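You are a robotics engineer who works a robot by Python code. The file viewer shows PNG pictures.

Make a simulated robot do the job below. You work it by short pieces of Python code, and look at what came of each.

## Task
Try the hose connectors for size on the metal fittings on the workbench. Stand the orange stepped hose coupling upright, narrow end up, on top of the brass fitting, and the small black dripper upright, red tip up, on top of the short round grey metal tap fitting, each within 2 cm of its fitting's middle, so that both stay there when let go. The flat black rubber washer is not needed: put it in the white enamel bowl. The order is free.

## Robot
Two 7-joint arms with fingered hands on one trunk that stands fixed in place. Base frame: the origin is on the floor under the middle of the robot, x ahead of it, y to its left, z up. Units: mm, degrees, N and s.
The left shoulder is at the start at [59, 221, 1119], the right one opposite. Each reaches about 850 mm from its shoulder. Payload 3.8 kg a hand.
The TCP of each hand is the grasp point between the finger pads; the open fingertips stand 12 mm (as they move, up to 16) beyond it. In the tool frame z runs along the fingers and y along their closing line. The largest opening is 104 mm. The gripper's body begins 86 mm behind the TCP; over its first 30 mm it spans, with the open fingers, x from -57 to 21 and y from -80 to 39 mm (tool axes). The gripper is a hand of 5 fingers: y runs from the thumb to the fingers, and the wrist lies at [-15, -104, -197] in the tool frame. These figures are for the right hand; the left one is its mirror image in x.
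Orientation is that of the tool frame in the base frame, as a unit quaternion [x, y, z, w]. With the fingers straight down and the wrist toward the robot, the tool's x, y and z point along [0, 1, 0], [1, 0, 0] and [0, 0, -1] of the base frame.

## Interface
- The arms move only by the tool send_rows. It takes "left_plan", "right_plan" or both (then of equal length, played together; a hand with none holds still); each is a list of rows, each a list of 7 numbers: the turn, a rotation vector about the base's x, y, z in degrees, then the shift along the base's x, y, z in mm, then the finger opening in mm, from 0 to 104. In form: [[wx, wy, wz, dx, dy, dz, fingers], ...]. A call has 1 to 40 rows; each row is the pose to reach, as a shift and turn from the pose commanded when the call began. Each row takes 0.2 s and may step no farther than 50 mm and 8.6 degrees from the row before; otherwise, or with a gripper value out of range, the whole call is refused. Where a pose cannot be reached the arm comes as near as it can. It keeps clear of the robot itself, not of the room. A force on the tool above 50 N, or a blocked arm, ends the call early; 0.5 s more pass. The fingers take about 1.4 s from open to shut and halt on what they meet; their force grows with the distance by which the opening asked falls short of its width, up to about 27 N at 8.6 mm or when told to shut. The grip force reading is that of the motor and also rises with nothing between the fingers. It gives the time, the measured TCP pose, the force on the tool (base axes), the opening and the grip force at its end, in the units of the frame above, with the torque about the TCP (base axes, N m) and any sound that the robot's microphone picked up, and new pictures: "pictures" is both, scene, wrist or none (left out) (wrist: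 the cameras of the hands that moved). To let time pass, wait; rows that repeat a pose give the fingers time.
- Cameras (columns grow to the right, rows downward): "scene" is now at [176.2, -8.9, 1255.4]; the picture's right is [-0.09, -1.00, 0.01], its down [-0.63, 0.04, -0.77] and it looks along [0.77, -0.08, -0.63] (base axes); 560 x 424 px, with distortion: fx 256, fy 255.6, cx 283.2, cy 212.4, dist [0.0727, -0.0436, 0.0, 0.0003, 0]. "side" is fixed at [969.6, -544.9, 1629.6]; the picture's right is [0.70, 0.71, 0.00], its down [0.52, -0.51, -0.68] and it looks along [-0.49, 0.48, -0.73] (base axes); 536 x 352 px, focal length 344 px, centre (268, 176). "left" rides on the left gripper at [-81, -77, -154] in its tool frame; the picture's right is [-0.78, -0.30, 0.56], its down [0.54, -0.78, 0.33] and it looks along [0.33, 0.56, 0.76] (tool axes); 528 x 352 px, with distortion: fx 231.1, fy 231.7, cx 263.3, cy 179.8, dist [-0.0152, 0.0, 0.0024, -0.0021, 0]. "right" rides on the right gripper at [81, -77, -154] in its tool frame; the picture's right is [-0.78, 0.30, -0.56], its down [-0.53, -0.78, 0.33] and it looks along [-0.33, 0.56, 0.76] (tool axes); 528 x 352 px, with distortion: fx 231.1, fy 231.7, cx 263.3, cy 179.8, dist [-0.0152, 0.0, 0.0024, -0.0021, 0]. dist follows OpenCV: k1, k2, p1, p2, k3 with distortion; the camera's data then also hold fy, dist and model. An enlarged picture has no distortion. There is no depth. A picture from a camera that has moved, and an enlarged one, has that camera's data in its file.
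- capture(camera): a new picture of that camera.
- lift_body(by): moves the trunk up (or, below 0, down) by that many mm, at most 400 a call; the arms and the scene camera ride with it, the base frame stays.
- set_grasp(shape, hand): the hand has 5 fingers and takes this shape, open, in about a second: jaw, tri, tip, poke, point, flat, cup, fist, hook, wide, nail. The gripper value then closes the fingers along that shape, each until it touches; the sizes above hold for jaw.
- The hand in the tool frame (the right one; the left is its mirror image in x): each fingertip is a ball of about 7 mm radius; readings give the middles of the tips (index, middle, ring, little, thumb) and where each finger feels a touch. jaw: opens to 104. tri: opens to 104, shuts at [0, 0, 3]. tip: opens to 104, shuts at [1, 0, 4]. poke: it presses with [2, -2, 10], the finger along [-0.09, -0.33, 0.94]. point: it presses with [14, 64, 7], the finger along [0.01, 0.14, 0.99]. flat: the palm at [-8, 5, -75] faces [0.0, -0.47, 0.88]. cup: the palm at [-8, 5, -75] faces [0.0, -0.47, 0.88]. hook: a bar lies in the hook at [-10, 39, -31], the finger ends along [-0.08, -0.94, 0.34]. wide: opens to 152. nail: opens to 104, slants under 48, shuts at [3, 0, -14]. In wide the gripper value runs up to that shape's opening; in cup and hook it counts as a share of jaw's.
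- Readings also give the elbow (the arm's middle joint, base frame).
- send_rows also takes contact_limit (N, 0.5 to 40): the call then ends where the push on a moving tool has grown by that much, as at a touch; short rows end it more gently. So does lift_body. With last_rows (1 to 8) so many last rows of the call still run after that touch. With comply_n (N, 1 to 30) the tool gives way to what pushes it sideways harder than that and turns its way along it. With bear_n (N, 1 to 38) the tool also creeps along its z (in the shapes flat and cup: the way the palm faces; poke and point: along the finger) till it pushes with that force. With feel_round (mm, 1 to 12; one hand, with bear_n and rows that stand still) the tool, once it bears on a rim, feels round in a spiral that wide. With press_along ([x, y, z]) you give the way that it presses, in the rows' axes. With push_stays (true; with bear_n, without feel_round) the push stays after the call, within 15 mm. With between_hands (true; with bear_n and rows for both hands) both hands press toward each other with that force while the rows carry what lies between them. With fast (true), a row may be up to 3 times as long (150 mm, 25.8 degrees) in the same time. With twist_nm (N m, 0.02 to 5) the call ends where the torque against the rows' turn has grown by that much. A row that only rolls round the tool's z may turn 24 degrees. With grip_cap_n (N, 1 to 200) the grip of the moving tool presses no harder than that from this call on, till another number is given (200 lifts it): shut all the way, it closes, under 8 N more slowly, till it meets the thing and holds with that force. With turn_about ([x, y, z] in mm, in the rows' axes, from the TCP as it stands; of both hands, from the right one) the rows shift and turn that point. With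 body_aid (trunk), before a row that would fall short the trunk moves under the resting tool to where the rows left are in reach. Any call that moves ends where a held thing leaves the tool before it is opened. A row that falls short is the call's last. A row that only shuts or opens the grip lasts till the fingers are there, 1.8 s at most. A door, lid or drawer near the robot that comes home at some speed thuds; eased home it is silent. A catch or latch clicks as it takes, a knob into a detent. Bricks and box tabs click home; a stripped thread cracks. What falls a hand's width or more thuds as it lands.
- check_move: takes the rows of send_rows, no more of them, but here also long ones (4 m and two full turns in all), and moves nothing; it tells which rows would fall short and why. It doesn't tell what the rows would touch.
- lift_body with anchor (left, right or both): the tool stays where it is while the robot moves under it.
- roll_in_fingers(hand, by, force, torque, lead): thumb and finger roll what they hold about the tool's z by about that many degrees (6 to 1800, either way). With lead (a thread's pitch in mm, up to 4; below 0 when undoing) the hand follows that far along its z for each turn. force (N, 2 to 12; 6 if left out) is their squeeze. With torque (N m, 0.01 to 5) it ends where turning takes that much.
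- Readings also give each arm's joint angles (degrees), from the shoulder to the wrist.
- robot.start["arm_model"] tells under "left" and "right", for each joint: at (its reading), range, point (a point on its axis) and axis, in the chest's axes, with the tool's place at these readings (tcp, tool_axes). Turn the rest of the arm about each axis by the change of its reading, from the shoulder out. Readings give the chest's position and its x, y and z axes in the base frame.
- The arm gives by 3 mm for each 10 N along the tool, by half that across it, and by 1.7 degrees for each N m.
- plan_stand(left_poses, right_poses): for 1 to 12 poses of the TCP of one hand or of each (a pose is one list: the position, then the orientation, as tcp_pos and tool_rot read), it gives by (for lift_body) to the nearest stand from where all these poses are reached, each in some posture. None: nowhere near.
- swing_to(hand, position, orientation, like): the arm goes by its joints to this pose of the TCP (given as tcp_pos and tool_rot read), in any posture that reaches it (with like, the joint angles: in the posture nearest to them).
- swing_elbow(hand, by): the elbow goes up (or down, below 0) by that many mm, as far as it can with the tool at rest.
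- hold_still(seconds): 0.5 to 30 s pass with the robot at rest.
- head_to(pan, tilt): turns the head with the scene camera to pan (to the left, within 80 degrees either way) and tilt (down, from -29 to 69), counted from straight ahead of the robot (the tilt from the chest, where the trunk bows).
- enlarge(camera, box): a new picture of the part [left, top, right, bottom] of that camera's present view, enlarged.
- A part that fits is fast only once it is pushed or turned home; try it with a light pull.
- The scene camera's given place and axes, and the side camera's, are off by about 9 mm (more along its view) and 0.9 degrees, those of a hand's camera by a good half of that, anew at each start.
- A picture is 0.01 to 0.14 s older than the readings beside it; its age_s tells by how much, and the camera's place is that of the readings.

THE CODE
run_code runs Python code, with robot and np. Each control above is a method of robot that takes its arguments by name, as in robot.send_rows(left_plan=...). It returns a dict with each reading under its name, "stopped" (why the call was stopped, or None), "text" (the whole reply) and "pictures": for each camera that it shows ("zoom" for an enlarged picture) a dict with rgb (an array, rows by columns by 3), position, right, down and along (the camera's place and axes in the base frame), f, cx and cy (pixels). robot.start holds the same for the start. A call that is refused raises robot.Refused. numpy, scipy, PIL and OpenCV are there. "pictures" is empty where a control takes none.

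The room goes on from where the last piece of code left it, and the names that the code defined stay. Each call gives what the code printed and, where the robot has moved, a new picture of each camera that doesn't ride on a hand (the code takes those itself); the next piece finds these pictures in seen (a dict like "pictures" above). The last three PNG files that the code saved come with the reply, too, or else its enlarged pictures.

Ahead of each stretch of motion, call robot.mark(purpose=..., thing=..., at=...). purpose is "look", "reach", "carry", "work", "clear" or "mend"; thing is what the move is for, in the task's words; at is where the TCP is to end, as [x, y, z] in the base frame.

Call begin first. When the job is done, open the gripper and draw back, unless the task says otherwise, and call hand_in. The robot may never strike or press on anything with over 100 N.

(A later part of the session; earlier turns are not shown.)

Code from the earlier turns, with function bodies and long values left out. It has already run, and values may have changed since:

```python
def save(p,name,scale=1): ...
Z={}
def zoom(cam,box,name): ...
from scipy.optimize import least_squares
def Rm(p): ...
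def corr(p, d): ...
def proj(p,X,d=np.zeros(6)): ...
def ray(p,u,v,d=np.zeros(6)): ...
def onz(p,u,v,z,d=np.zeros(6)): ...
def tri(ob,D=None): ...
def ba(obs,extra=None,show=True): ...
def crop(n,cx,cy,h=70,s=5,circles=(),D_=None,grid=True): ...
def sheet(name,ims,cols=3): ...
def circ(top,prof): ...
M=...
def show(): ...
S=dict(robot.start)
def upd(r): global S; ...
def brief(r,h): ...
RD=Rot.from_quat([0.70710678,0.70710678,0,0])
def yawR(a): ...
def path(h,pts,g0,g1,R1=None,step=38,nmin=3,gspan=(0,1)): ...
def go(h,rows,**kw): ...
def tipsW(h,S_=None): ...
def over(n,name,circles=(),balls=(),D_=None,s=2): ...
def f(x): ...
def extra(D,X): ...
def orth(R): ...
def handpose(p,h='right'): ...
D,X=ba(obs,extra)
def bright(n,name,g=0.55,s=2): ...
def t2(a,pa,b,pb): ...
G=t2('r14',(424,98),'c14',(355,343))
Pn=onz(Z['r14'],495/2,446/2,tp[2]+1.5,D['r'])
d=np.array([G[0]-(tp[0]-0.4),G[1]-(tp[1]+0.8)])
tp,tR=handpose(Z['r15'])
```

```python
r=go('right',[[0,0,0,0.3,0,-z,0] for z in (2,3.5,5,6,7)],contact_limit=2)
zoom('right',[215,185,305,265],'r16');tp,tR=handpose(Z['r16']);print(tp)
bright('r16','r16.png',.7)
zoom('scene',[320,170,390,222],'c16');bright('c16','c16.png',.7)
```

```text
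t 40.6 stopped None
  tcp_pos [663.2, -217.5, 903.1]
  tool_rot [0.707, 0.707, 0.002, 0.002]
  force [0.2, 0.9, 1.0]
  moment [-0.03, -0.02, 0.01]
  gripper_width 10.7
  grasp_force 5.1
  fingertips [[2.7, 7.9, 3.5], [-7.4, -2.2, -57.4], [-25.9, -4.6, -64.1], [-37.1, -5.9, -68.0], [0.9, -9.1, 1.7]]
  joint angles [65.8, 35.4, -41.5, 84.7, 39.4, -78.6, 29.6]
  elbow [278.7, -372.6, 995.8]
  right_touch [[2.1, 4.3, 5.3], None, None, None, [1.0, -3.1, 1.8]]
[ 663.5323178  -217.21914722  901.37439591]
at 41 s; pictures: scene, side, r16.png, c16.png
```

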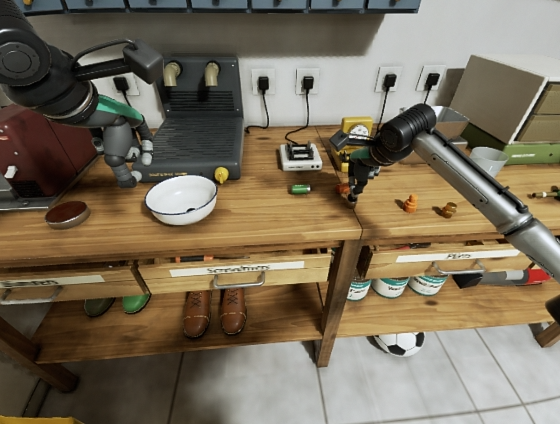

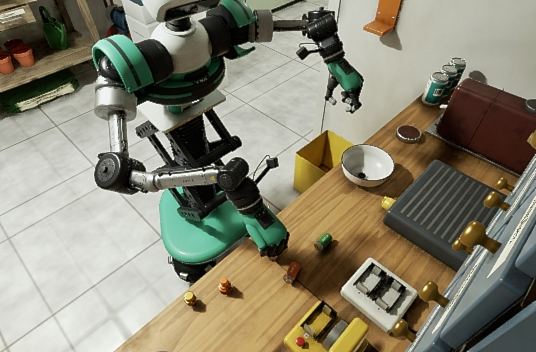

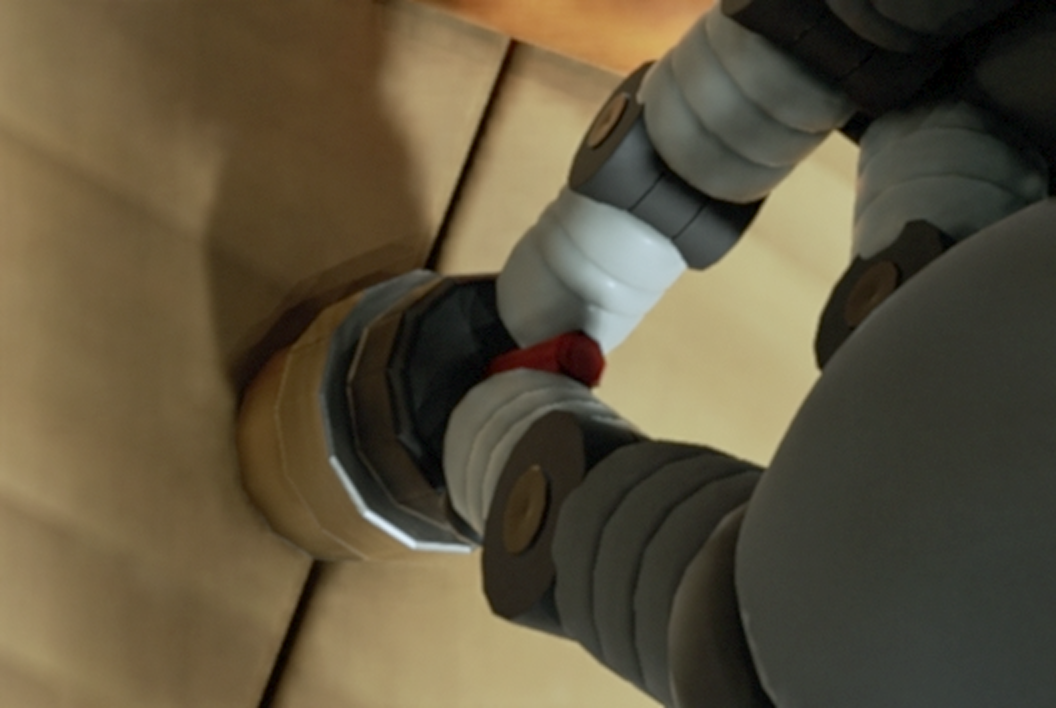

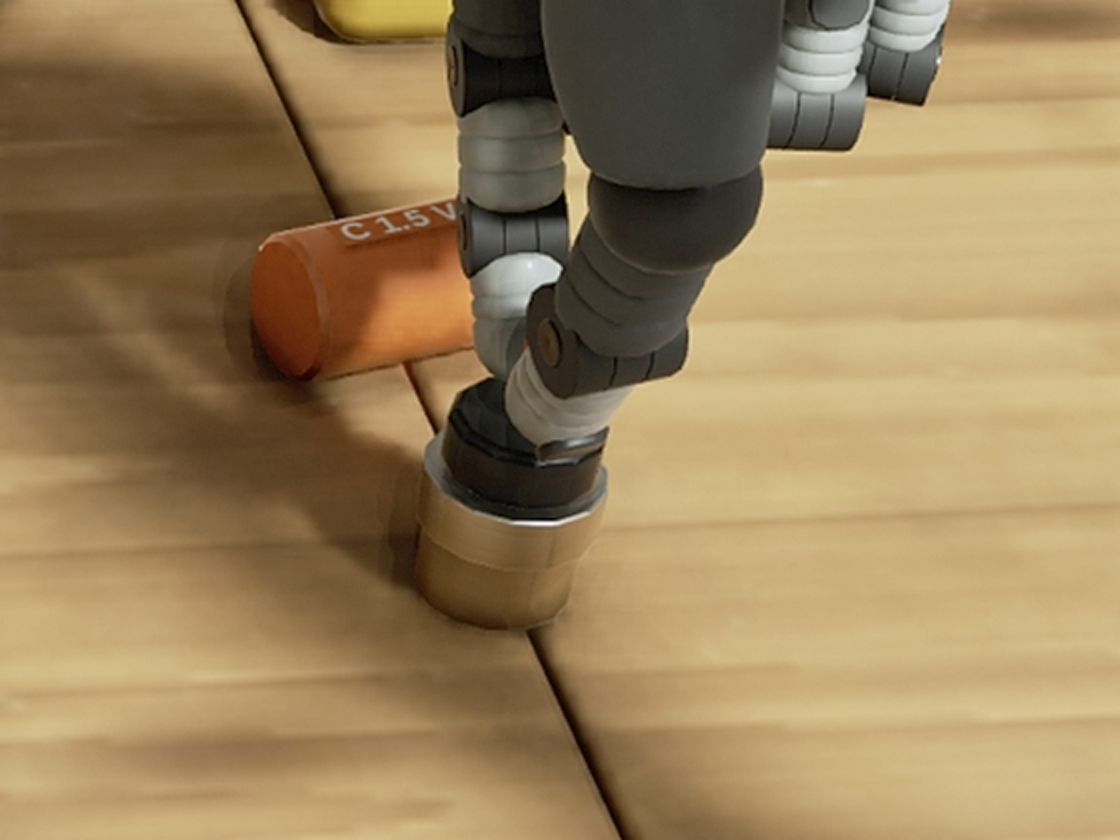

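```python
robot.mark(purpose='clear',thing='small black dripper',at=[663,-218,930])
r=go('right',[[0,0,0,0,0,0,8],[0,0,0,0,0,0,14],[0,0,0,0,0,0.5,22],[0,0,0,0,0,3,26],[0,0,0,0,0,13,28],[0,0,0,0,-1,28,30]])
zoom('scene',[320,170,390,222],'c17');bright('c17','c17.png',.8)
robot.mark(purpose='reach',thing='orange stepped hose coupling',at=[641,-356,892])
rows=path('right',[[657,-260,940],[645,-335,935],[641,-356,917]],30,34,RD,step=32)
print(len(rows),robot.check_move(right_plan=rows)['text'])
r=go('right',rows)
zoom('right',[205,175,310,275],'r18');tp,tR=handpose(Z['r18']);print(tp)
Tc=tp+np.array(S['right_fingertips'])@tR.T;print(Tc[[0,4]])
over('r18','r18.png',circ(X['coup'],M['coup']),Tc[[0,4]])
zoom('scene',[385,165,465,225],'c18');over('c18','c18.png',circ(X['coup'],M['coup']),Tc[[0,4]])
```

```text
t 43.0 stopped None
  tcp_pos [662.7, -218.2, 930.3]
  tool_rot [0.707, 0.707, 0.002, 0.001]
  force [-0.5, 0.0, 0.7]
  moment [-0.02, 0.0, -0.01]
  gripper_width 30.3
  grasp_force 0.0
  fingertips [[0.1, 21.4, 3.7], [-9.3, -3.9, -47.6], [-24.3, -7.3, -55.9], [-36.9, -6.6, -62.7], [-0.3, -23.2, 3.2]]
  joint angles [68.4, 35.0, -40.7, 85.0, 40.4, -81.8, 29.1]
  elbow [285.1, -372.2, 1007.5]
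7 every row is in reach
right fingertips at the last pose, as now bent (base frame): [[663.0, -356.0, 912.0], [637.0, -365.0, 965.0], [634.0, -381.0, 973.0], [634.0, -393.0, 980.0], [618.0, -356.0, 914.0]]
t 45.0 stopped None
  tcp_pos [642.8, -354.1, 918.3]
  tool_rot [0.706, 0.708, -0.001, -0.001]
  force [0.3, 0.4, 0.2]
  moment [0.02, -0.02, 0.04]
  gripper_width 33.6
  grasp_force 0.0
  fingertips [[-0.5, 23.6, 4.1], [-9.3, -3.7, -46.8], [-24.8, -7.4, -55.0], [-35.8, -7.6, -61.7], [0.2, -23.3, 2.6]]
  joint angles [61.2, 49.8, -32.6, 83.9, 51.6, -75.3, 15.9]
  elbow [231.4, -437.2, 1012.8]
[ 642.9913778  -354.84065746  918.3644739 ]
[[ 666.587292   -355.28994559  914.23519146]
 [ 619.68773754 -354.69570442  915.79361035]]
at 45 s; pictures: scene, side, c17.png, r18.png, c18.png
```

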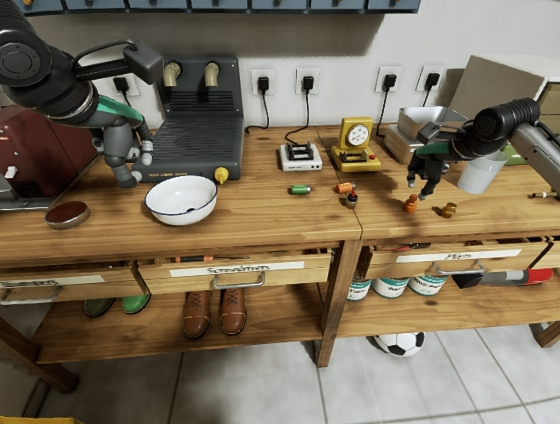

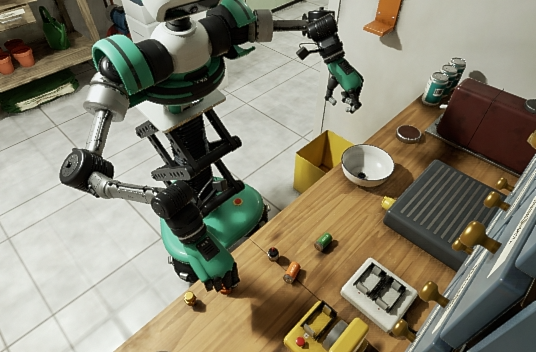

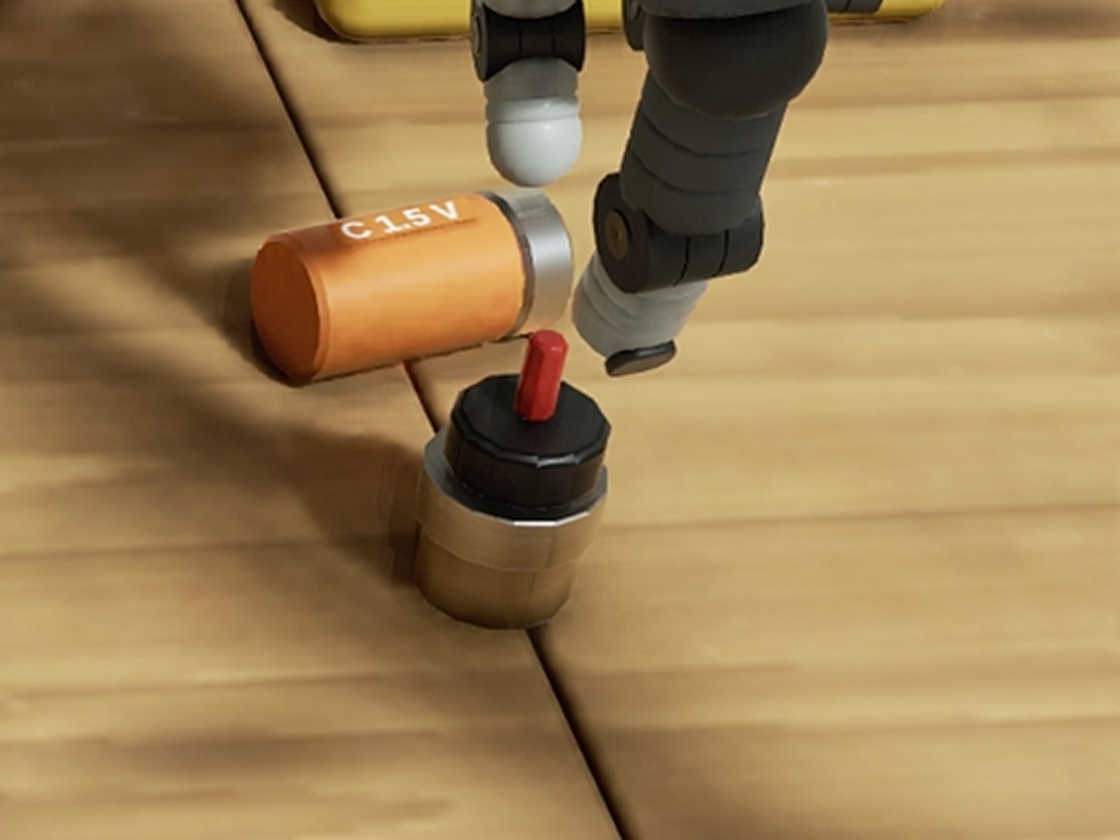

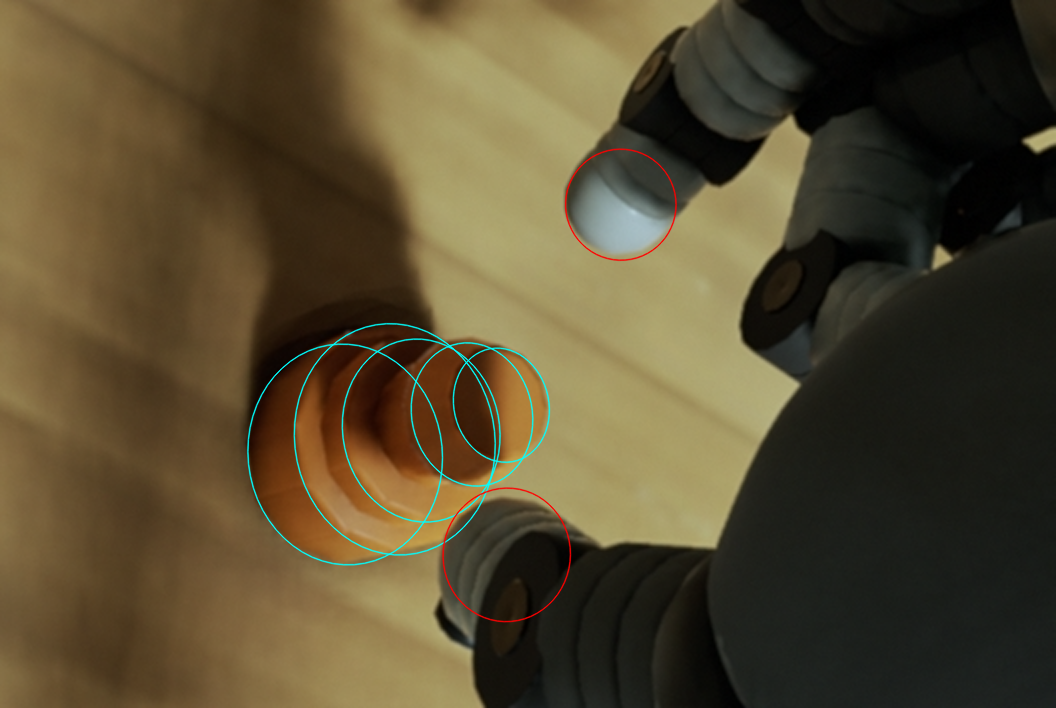

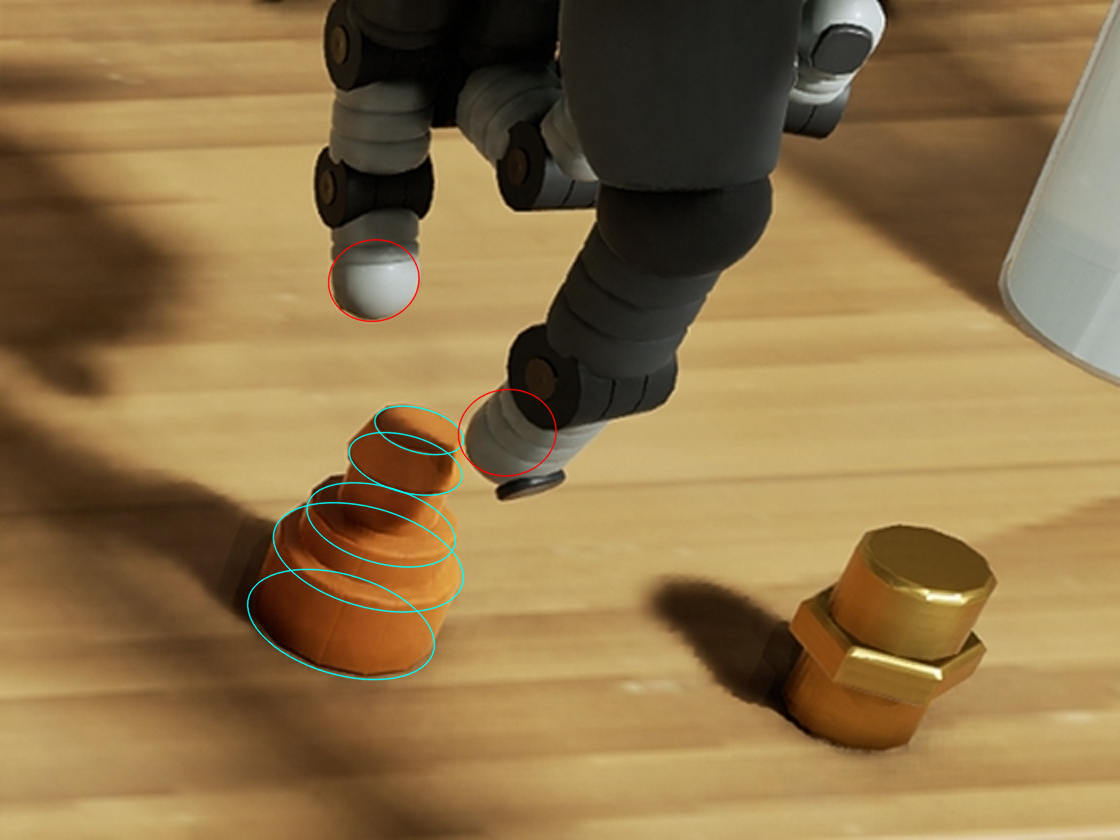

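```python
r=go('right',[[0,0,0,-1.0,-0.5,-6,34],[0,0,0,-1.8,-0.8,-16,32],[0,0,0,-1.8,-0.8,-23,30],[0,0,0,-1.8,-0.8,-26,28]])
zoom('right',[215,175,310,265],'r19');tp,tR=handpose(Z['r19']);print(tp)
Tc=tp+np.array(S['right_fingertips'])@tR.T;print(Tc[[0,4]])
over('r19','r19.png',circ(X['coup'],M['coup'][:2]),Tc[[0,4]])
zoom('scene',[385,170,465,225],'c19');over('c19','c19.png',circ(X['coup'],M['coup'][:2]),Tc[[0,4]])
```

```text
t 46.3 stopped None
  tcp_pos [639.0, -356.4, 891.0]
  tool_rot [0.706, 0.708, -0.001, -0.002]
  force [0.3, 0.6, 0.1]
  moment [0.02, 0.01, -0.03]
  gripper_width 28.9
  grasp_force 0.1
  fingertips [[-0.5, 19.8, 3.8], [-9.3, -3.6, -48.8], [-24.4, -6.7, -56.1], [-35.8, -7.6, -61.7], [0.1, -20.8, 1.5]]
  joint angles [57.8, 50.2, -32.6, 84.2, 50.9, -72.1, 16.2]
  elbow [223.0, -435.2, 1001.5]
[ 639.55959892 -355.90853363  891.23255942]
[[ 659.35231832 -356.39078628  887.39254753]
 [ 618.75653685 -355.82627445  889.77453272]]
at 46 s; pictures: scene, side, r19.png, c19.png
```

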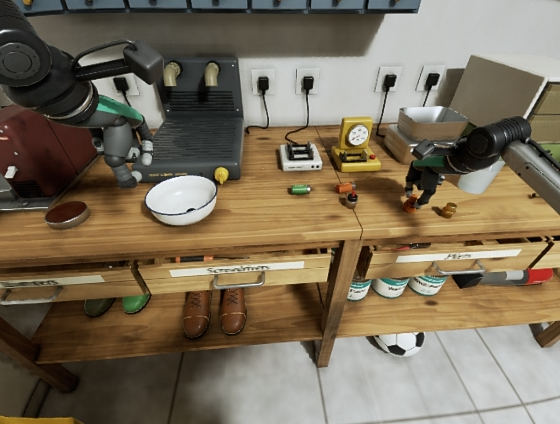

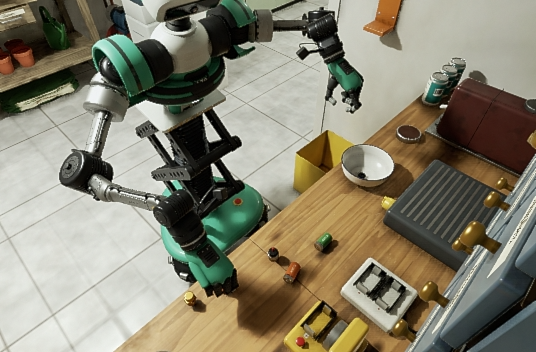

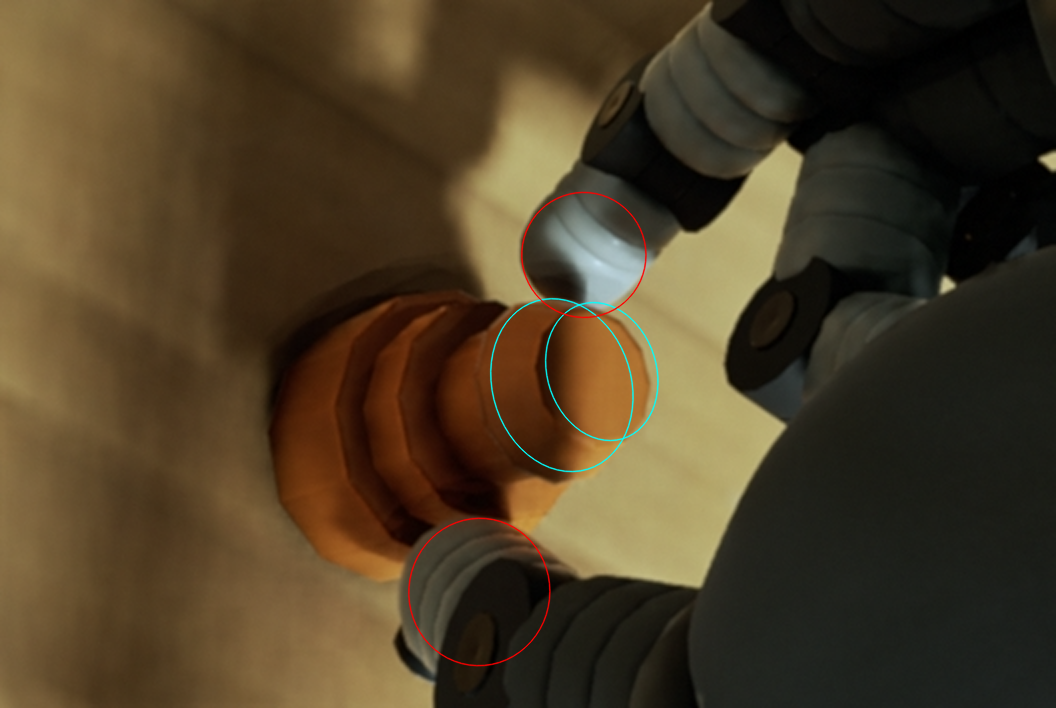

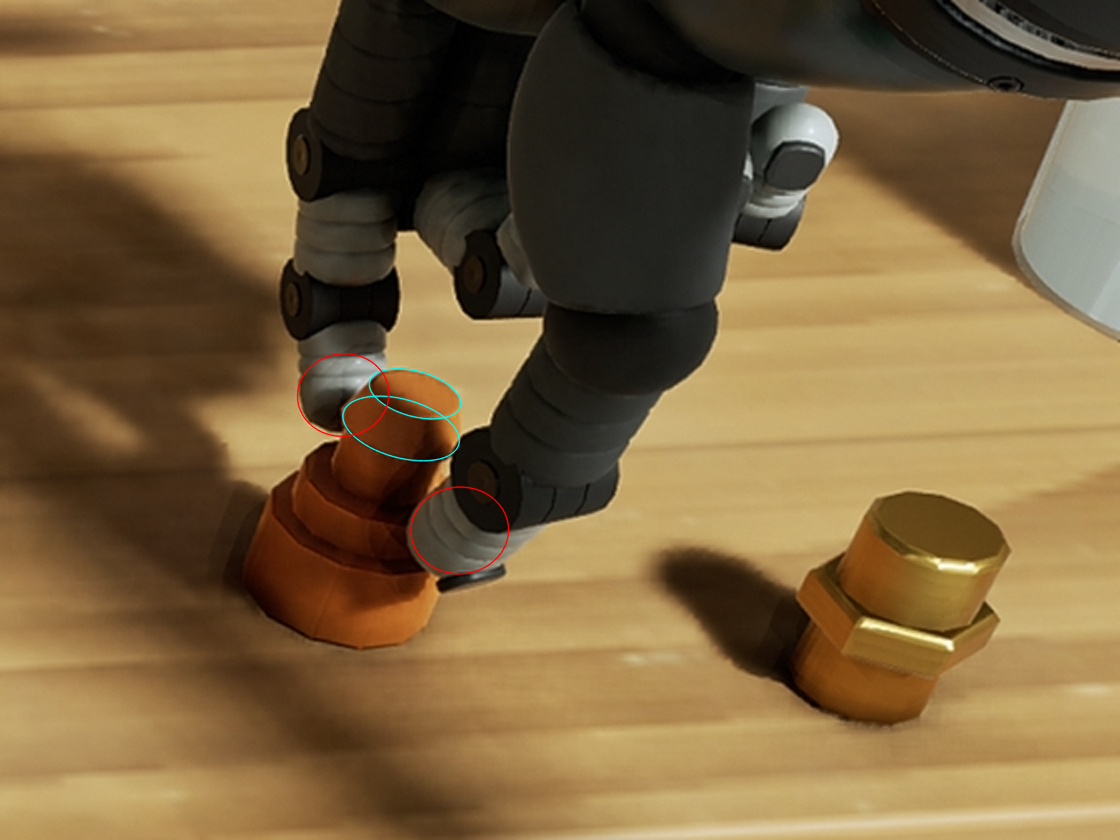

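```python
r=go('right',[[0,0,0,1.2,0.2,0,g] for g in (22,16,0,0,0)],grip_cap_n=6)
zoom('right',[215,175,310,265],'r20');tp,tR=handpose(Z['r20']);print(tp)
bright('r20','r20.png',.7)
zoom('scene',[385,170,465,225],'c20');bright('c20','c20.png',.8)
```

```text
t 48.2 stopped None
  tcp_pos [640.9, -356.2, 893.3]
  tool_rot [0.706, 0.708, -0.001, -0.001]
  force [-0.1, 0.1, 3.0]
  moment [0.01, 0.0, -0.02]
  gripper_width 16.6
  grasp_force 6.0
  fingertips [[1.1, 12.8, 2.5], [-8.7, -3.5, -55.6], [-24.8, -7.2, -62.6], [-37.0, -7.6, -68.8], [0.4, -14.5, 1.9]]
  joint angles [58.1, 49.9, -32.7, 83.9, 50.8, -72.1, 16.0]
  elbow [225.3, -432.2, 1003.5]
  right_touch [[1.7, 10.4, 6.0], None, None, None, [0.8, -10.0, 2.8]]
[ 641.00815464 -355.13961384  892.57226783]
at 48 s; pictures: scene, side, r20.png, c20.png
```

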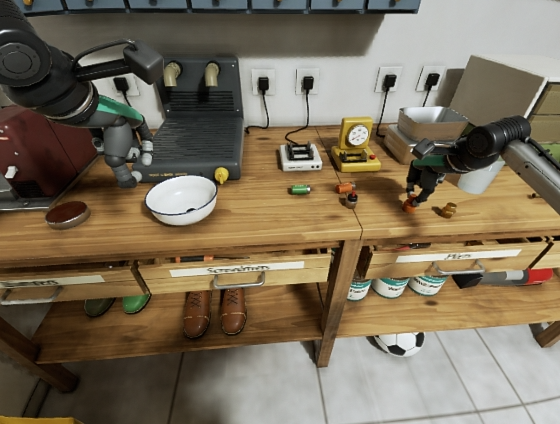

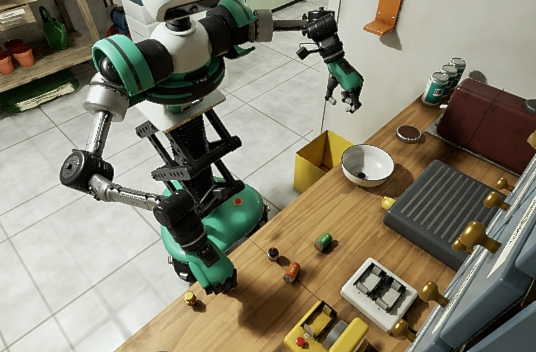

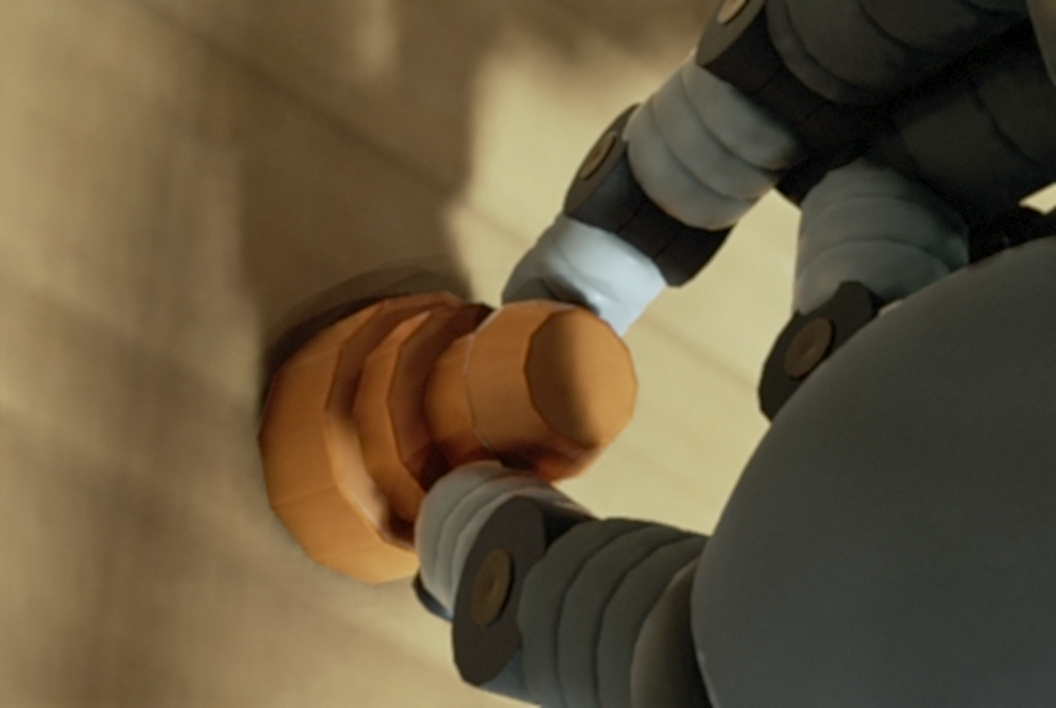

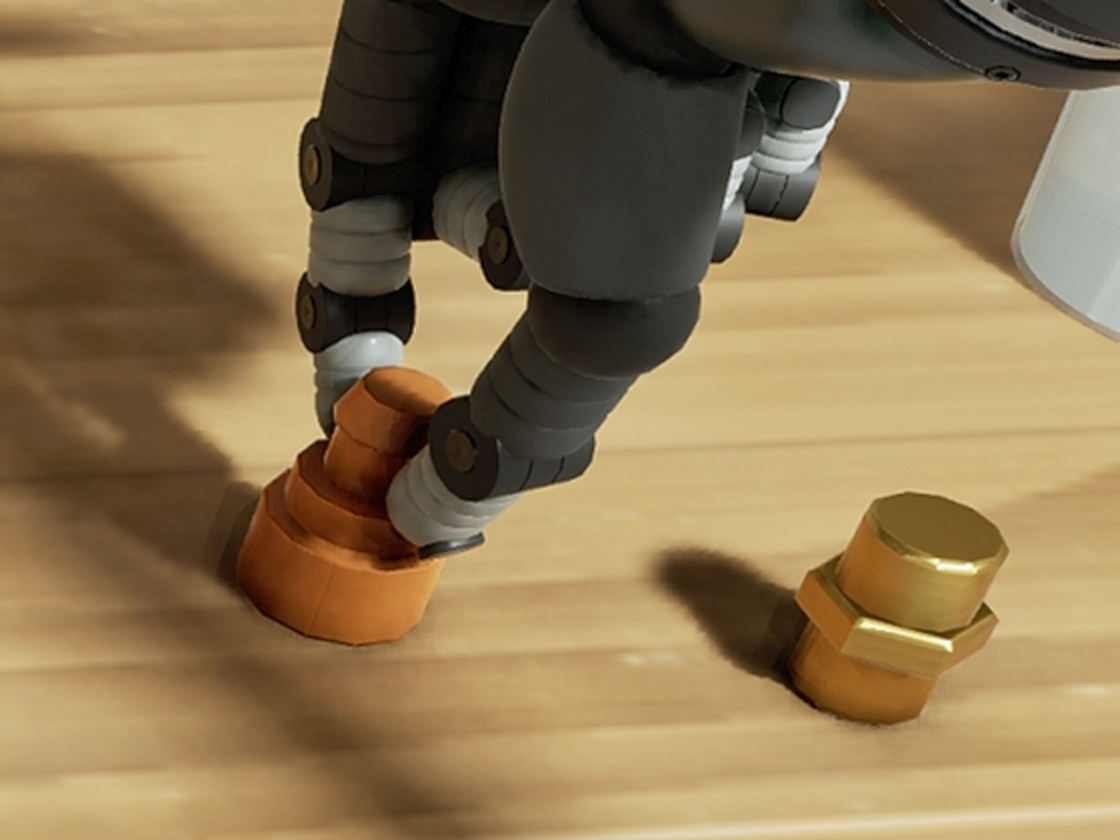

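```python
robot.mark(purpose='carry',thing='orange stepped hose coupling',at=[610,-432,926])
r=go('right',[[0,0,0,0,0,3,0],[0,0,0,0,0,10,0],[0,0,0,-1,-3,20,0],[0,0,0,-3,-8,29,0],[0,0,0,-6,-14,35,0]])
zoom('right',[215,175,310,265],'r21');tp,tR=handpose(Z['r21']);print(tp)
bright('r21','r21.png',.7)
zoom('scene',[390,160,470,222],'c21');bright('c21','c21.png',.8)
zoom('right',[190,215,300,325],'r22');bright('r22','r22.png',.7)
```

```text
t 49.6 stopped None
  tcp_pos [634.3, -371.2, 926.9]
  tool_rot [0.706, 0.708, -0.001, -0.002]
  force [0.3, 0.8, -0.2]
  moment [-0.02, 0.01, 0.04]
  gripper_width 16.0
  grasp_force 5.8
  fingertips [[1.2, 12.7, 3.8], [-8.6, -1.7, -58.8], [-24.8, -5.2, -65.1], [-36.4, -6.1, -69.9], [0.4, -14.5, 1.9]]
  joint angles [60.4, 51.7, -30.8, 84.7, 53.2, -75.9, 14.4]
  elbow [226.7, -438.3, 1017.3]
  right_touch [[1.2, 9.1, 5.0], None, None, None, [1.3, -9.4, 3.4]]
[ 634.99066229 -369.45799996  925.26153317]
at 50 s; pictures: scene, side, r21.png, c21.png, r22.png
```

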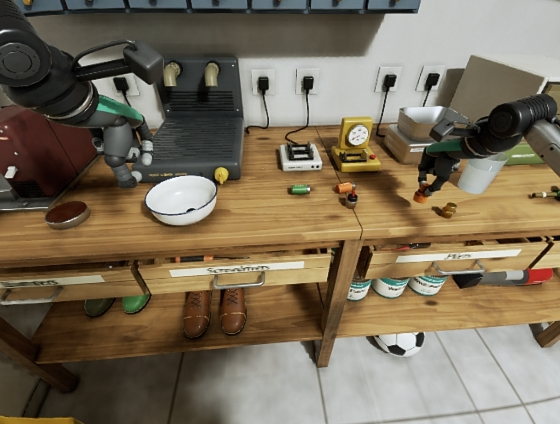

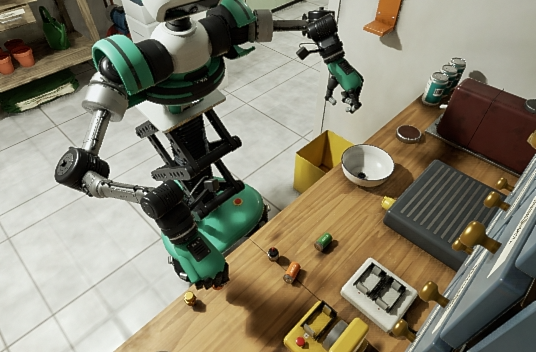

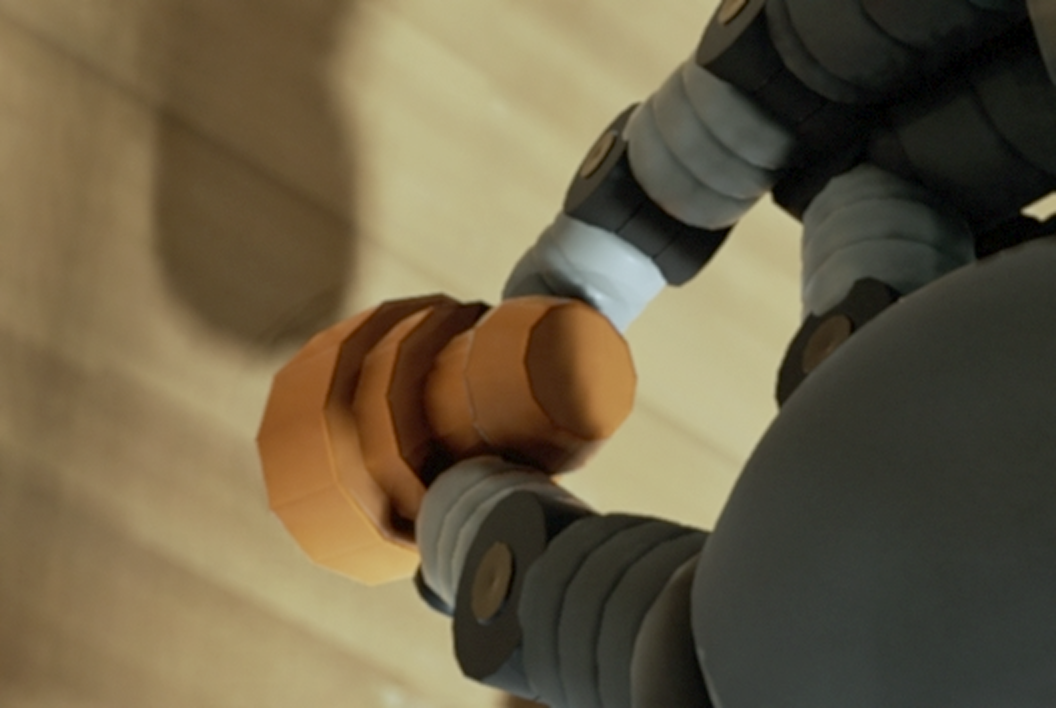

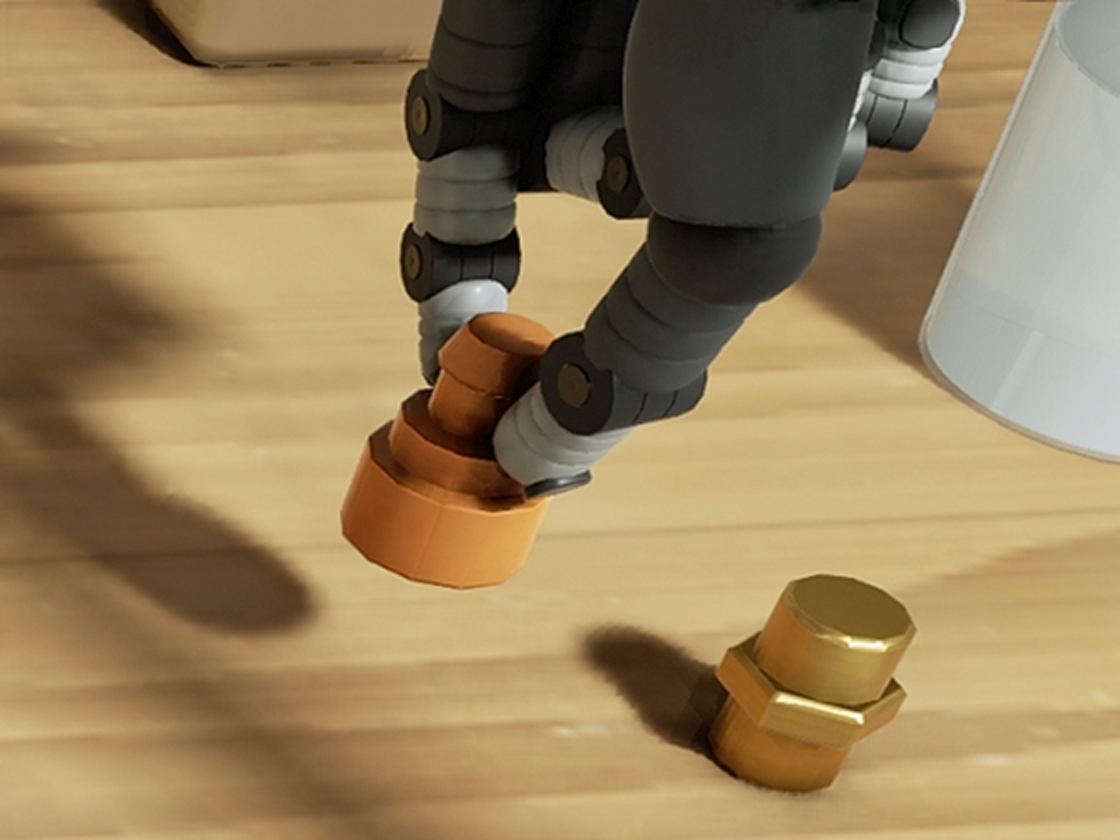

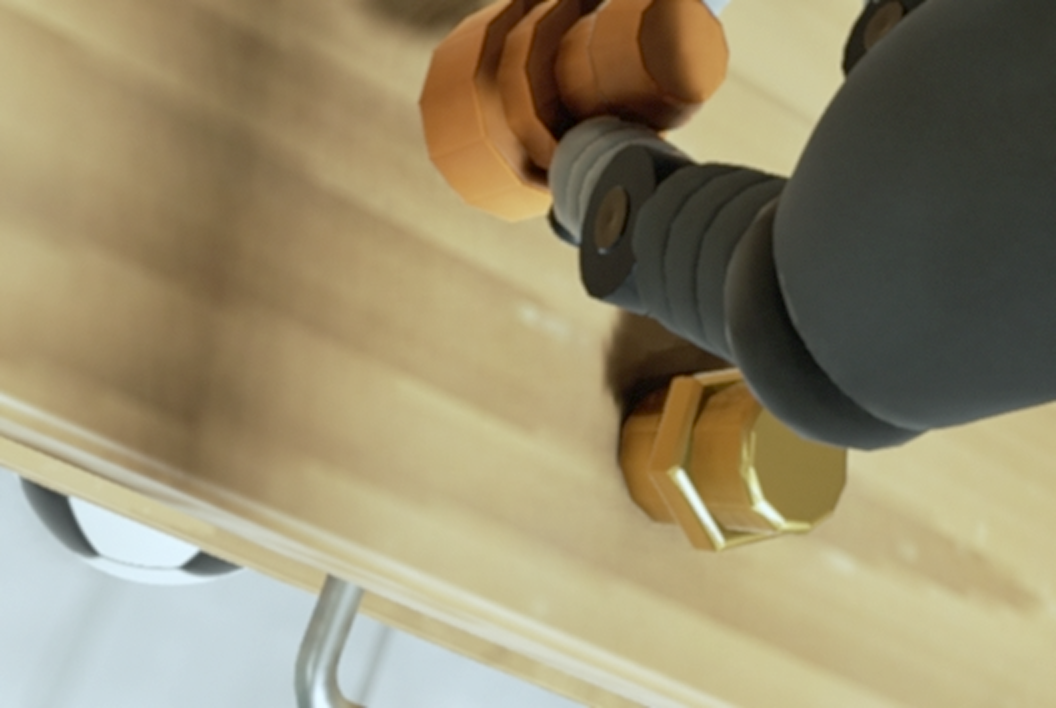

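```python
Ct=t2('r21',(581,370),'c21',(509,334));Bt=t2('r22',(796,464),'c21',(852,608));print(Ct.round(1),Bt.round(1),X['brass'].round(1))
def fitcirc(pts,r,x0):
    def f(x):
        o=[]
        for n in pts:
            for u,v in pts[n]:
                q=onz(Z[n],u/2-.25,v/2-.25,x[2],D[n[0]]);o.append(np.hypot(*(q[:2]-x[:2]))-r)
        return o
    s=least_squares(f,x0);return s.x,s.fun
Cb,res=fitcirc({'r21':[(274,374),(256,440),(270,512),(313,565),(372,585)],'c21':[(342,512),(346,538),(372,565),(413,583),(461,589),(502,582)]},15,Ct-[0,0,42]);print(Cb.round(1),res.round(1))
M['coup']=[(0,7),(7,9),(20,11.5),(27,15),(42,15)];M['brass']=[(0,10),(33.3,10)]
over('r21','r21.png',circ(Ct,M['coup']));over('c21','c21.png',circ(Ct,M['coup'])+circ(Bt,M['brass']))
```

```text
[ 634.7 -366.6  935.6] [ 607.1 -428.   895.4] [ 610.  -430.8  892.8]
[ 632.7 -366.3  894.7] [ 0.5  0.2  0.  -0.1 -0.4 -0.8 -0.6  0.3  0.3 -0.3 -0.2]
at 50 s; pictures: r21.png, c21.png
```

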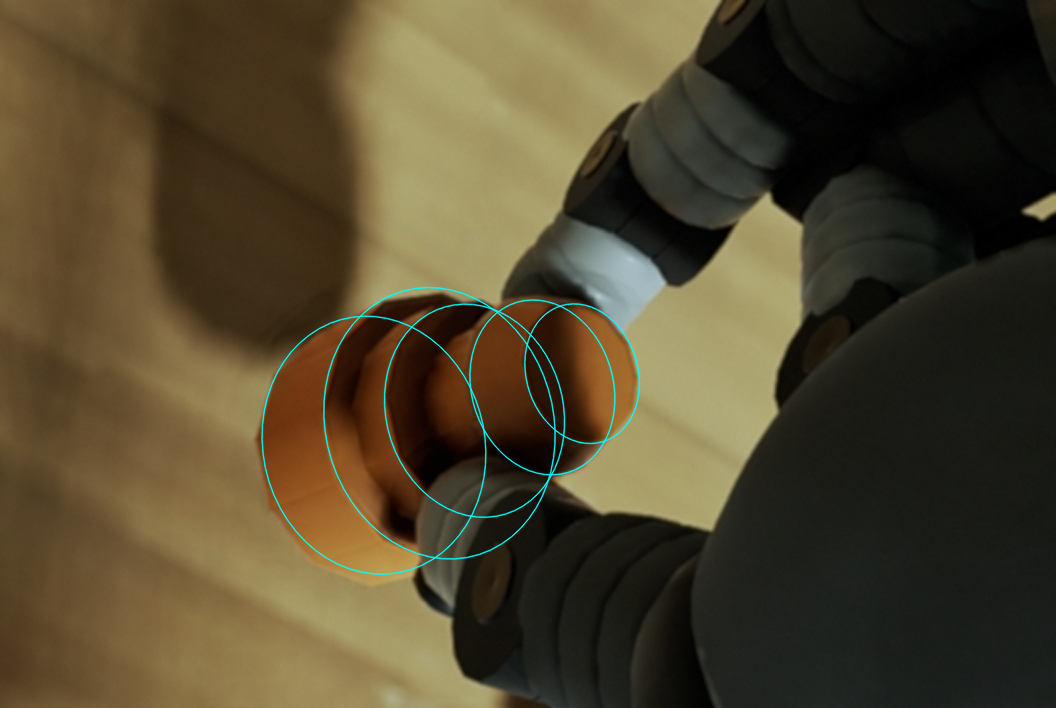

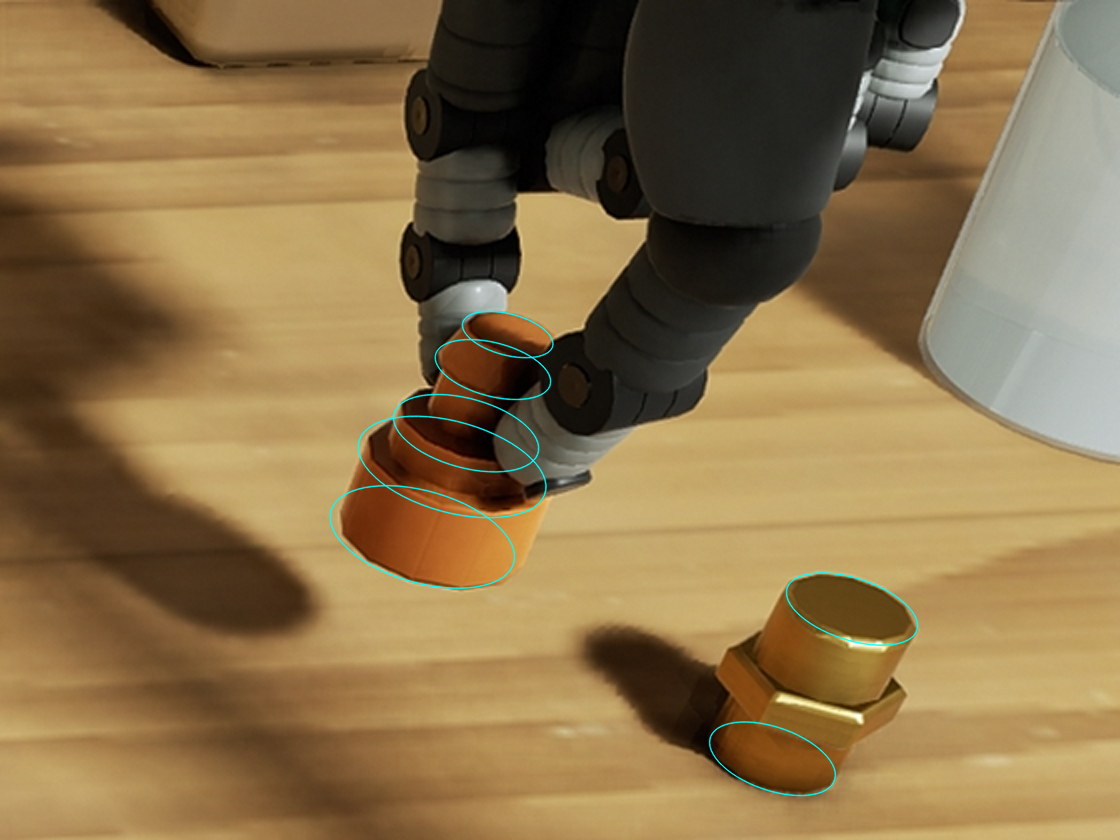

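```python
d=np.array([-25.0-1.1,-62.4])
rows=[[0,-2*a,0,d[0]*a,d[1]*a,z,0] for a,z in ((0.08,6),(0.28,11),(0.55,13),(0.8,12),(0.95,9.5),(1,7))]
r=go('right',rows)
zoom('right',[205,185,310,280],'r23');tp,tR=handpose(Z['r23']);print(tp)
bright('r23','r23.png',.7)
zoom('scene',[420,165,495,225],'c23');bright('c23','c23.png',.8)
zoom('side',[150,255,225,320],'s23');bright('s23','s23.png',.8)
```

```text
t 51.4 stopped None
  tcp_pos [609.0, -434.4, 934.0]
  tool_rot [0.707, 0.707, 0.011, 0.013]
  force [0.7, -0.3, 0.3]
  moment [-0.02, 0.02, 0.01]
  gripper_width 15.9
  grasp_force 6.4
  fingertips [[1.2, 12.7, 3.8], [-8.6, -1.7, -58.8], [-24.8, -5.2, -65.1], [-36.4, -6.1, -69.9], [0.4, -14.5, 1.9]]
  joint angles [53.8, 60.5, -24.6, 86.0, 60.3, -71.6, 8.5]
  elbow [190.1, -469.8, 1026.5]
  right_touch [[0.6, 8.6, 5.8], None, None, None, [1.6, -9.7, 3.1]]
[ 610.2412719  -432.96206626  932.93198261]
at 51 s; pictures: scene, side, r23.png, c23.png, s23.png
```

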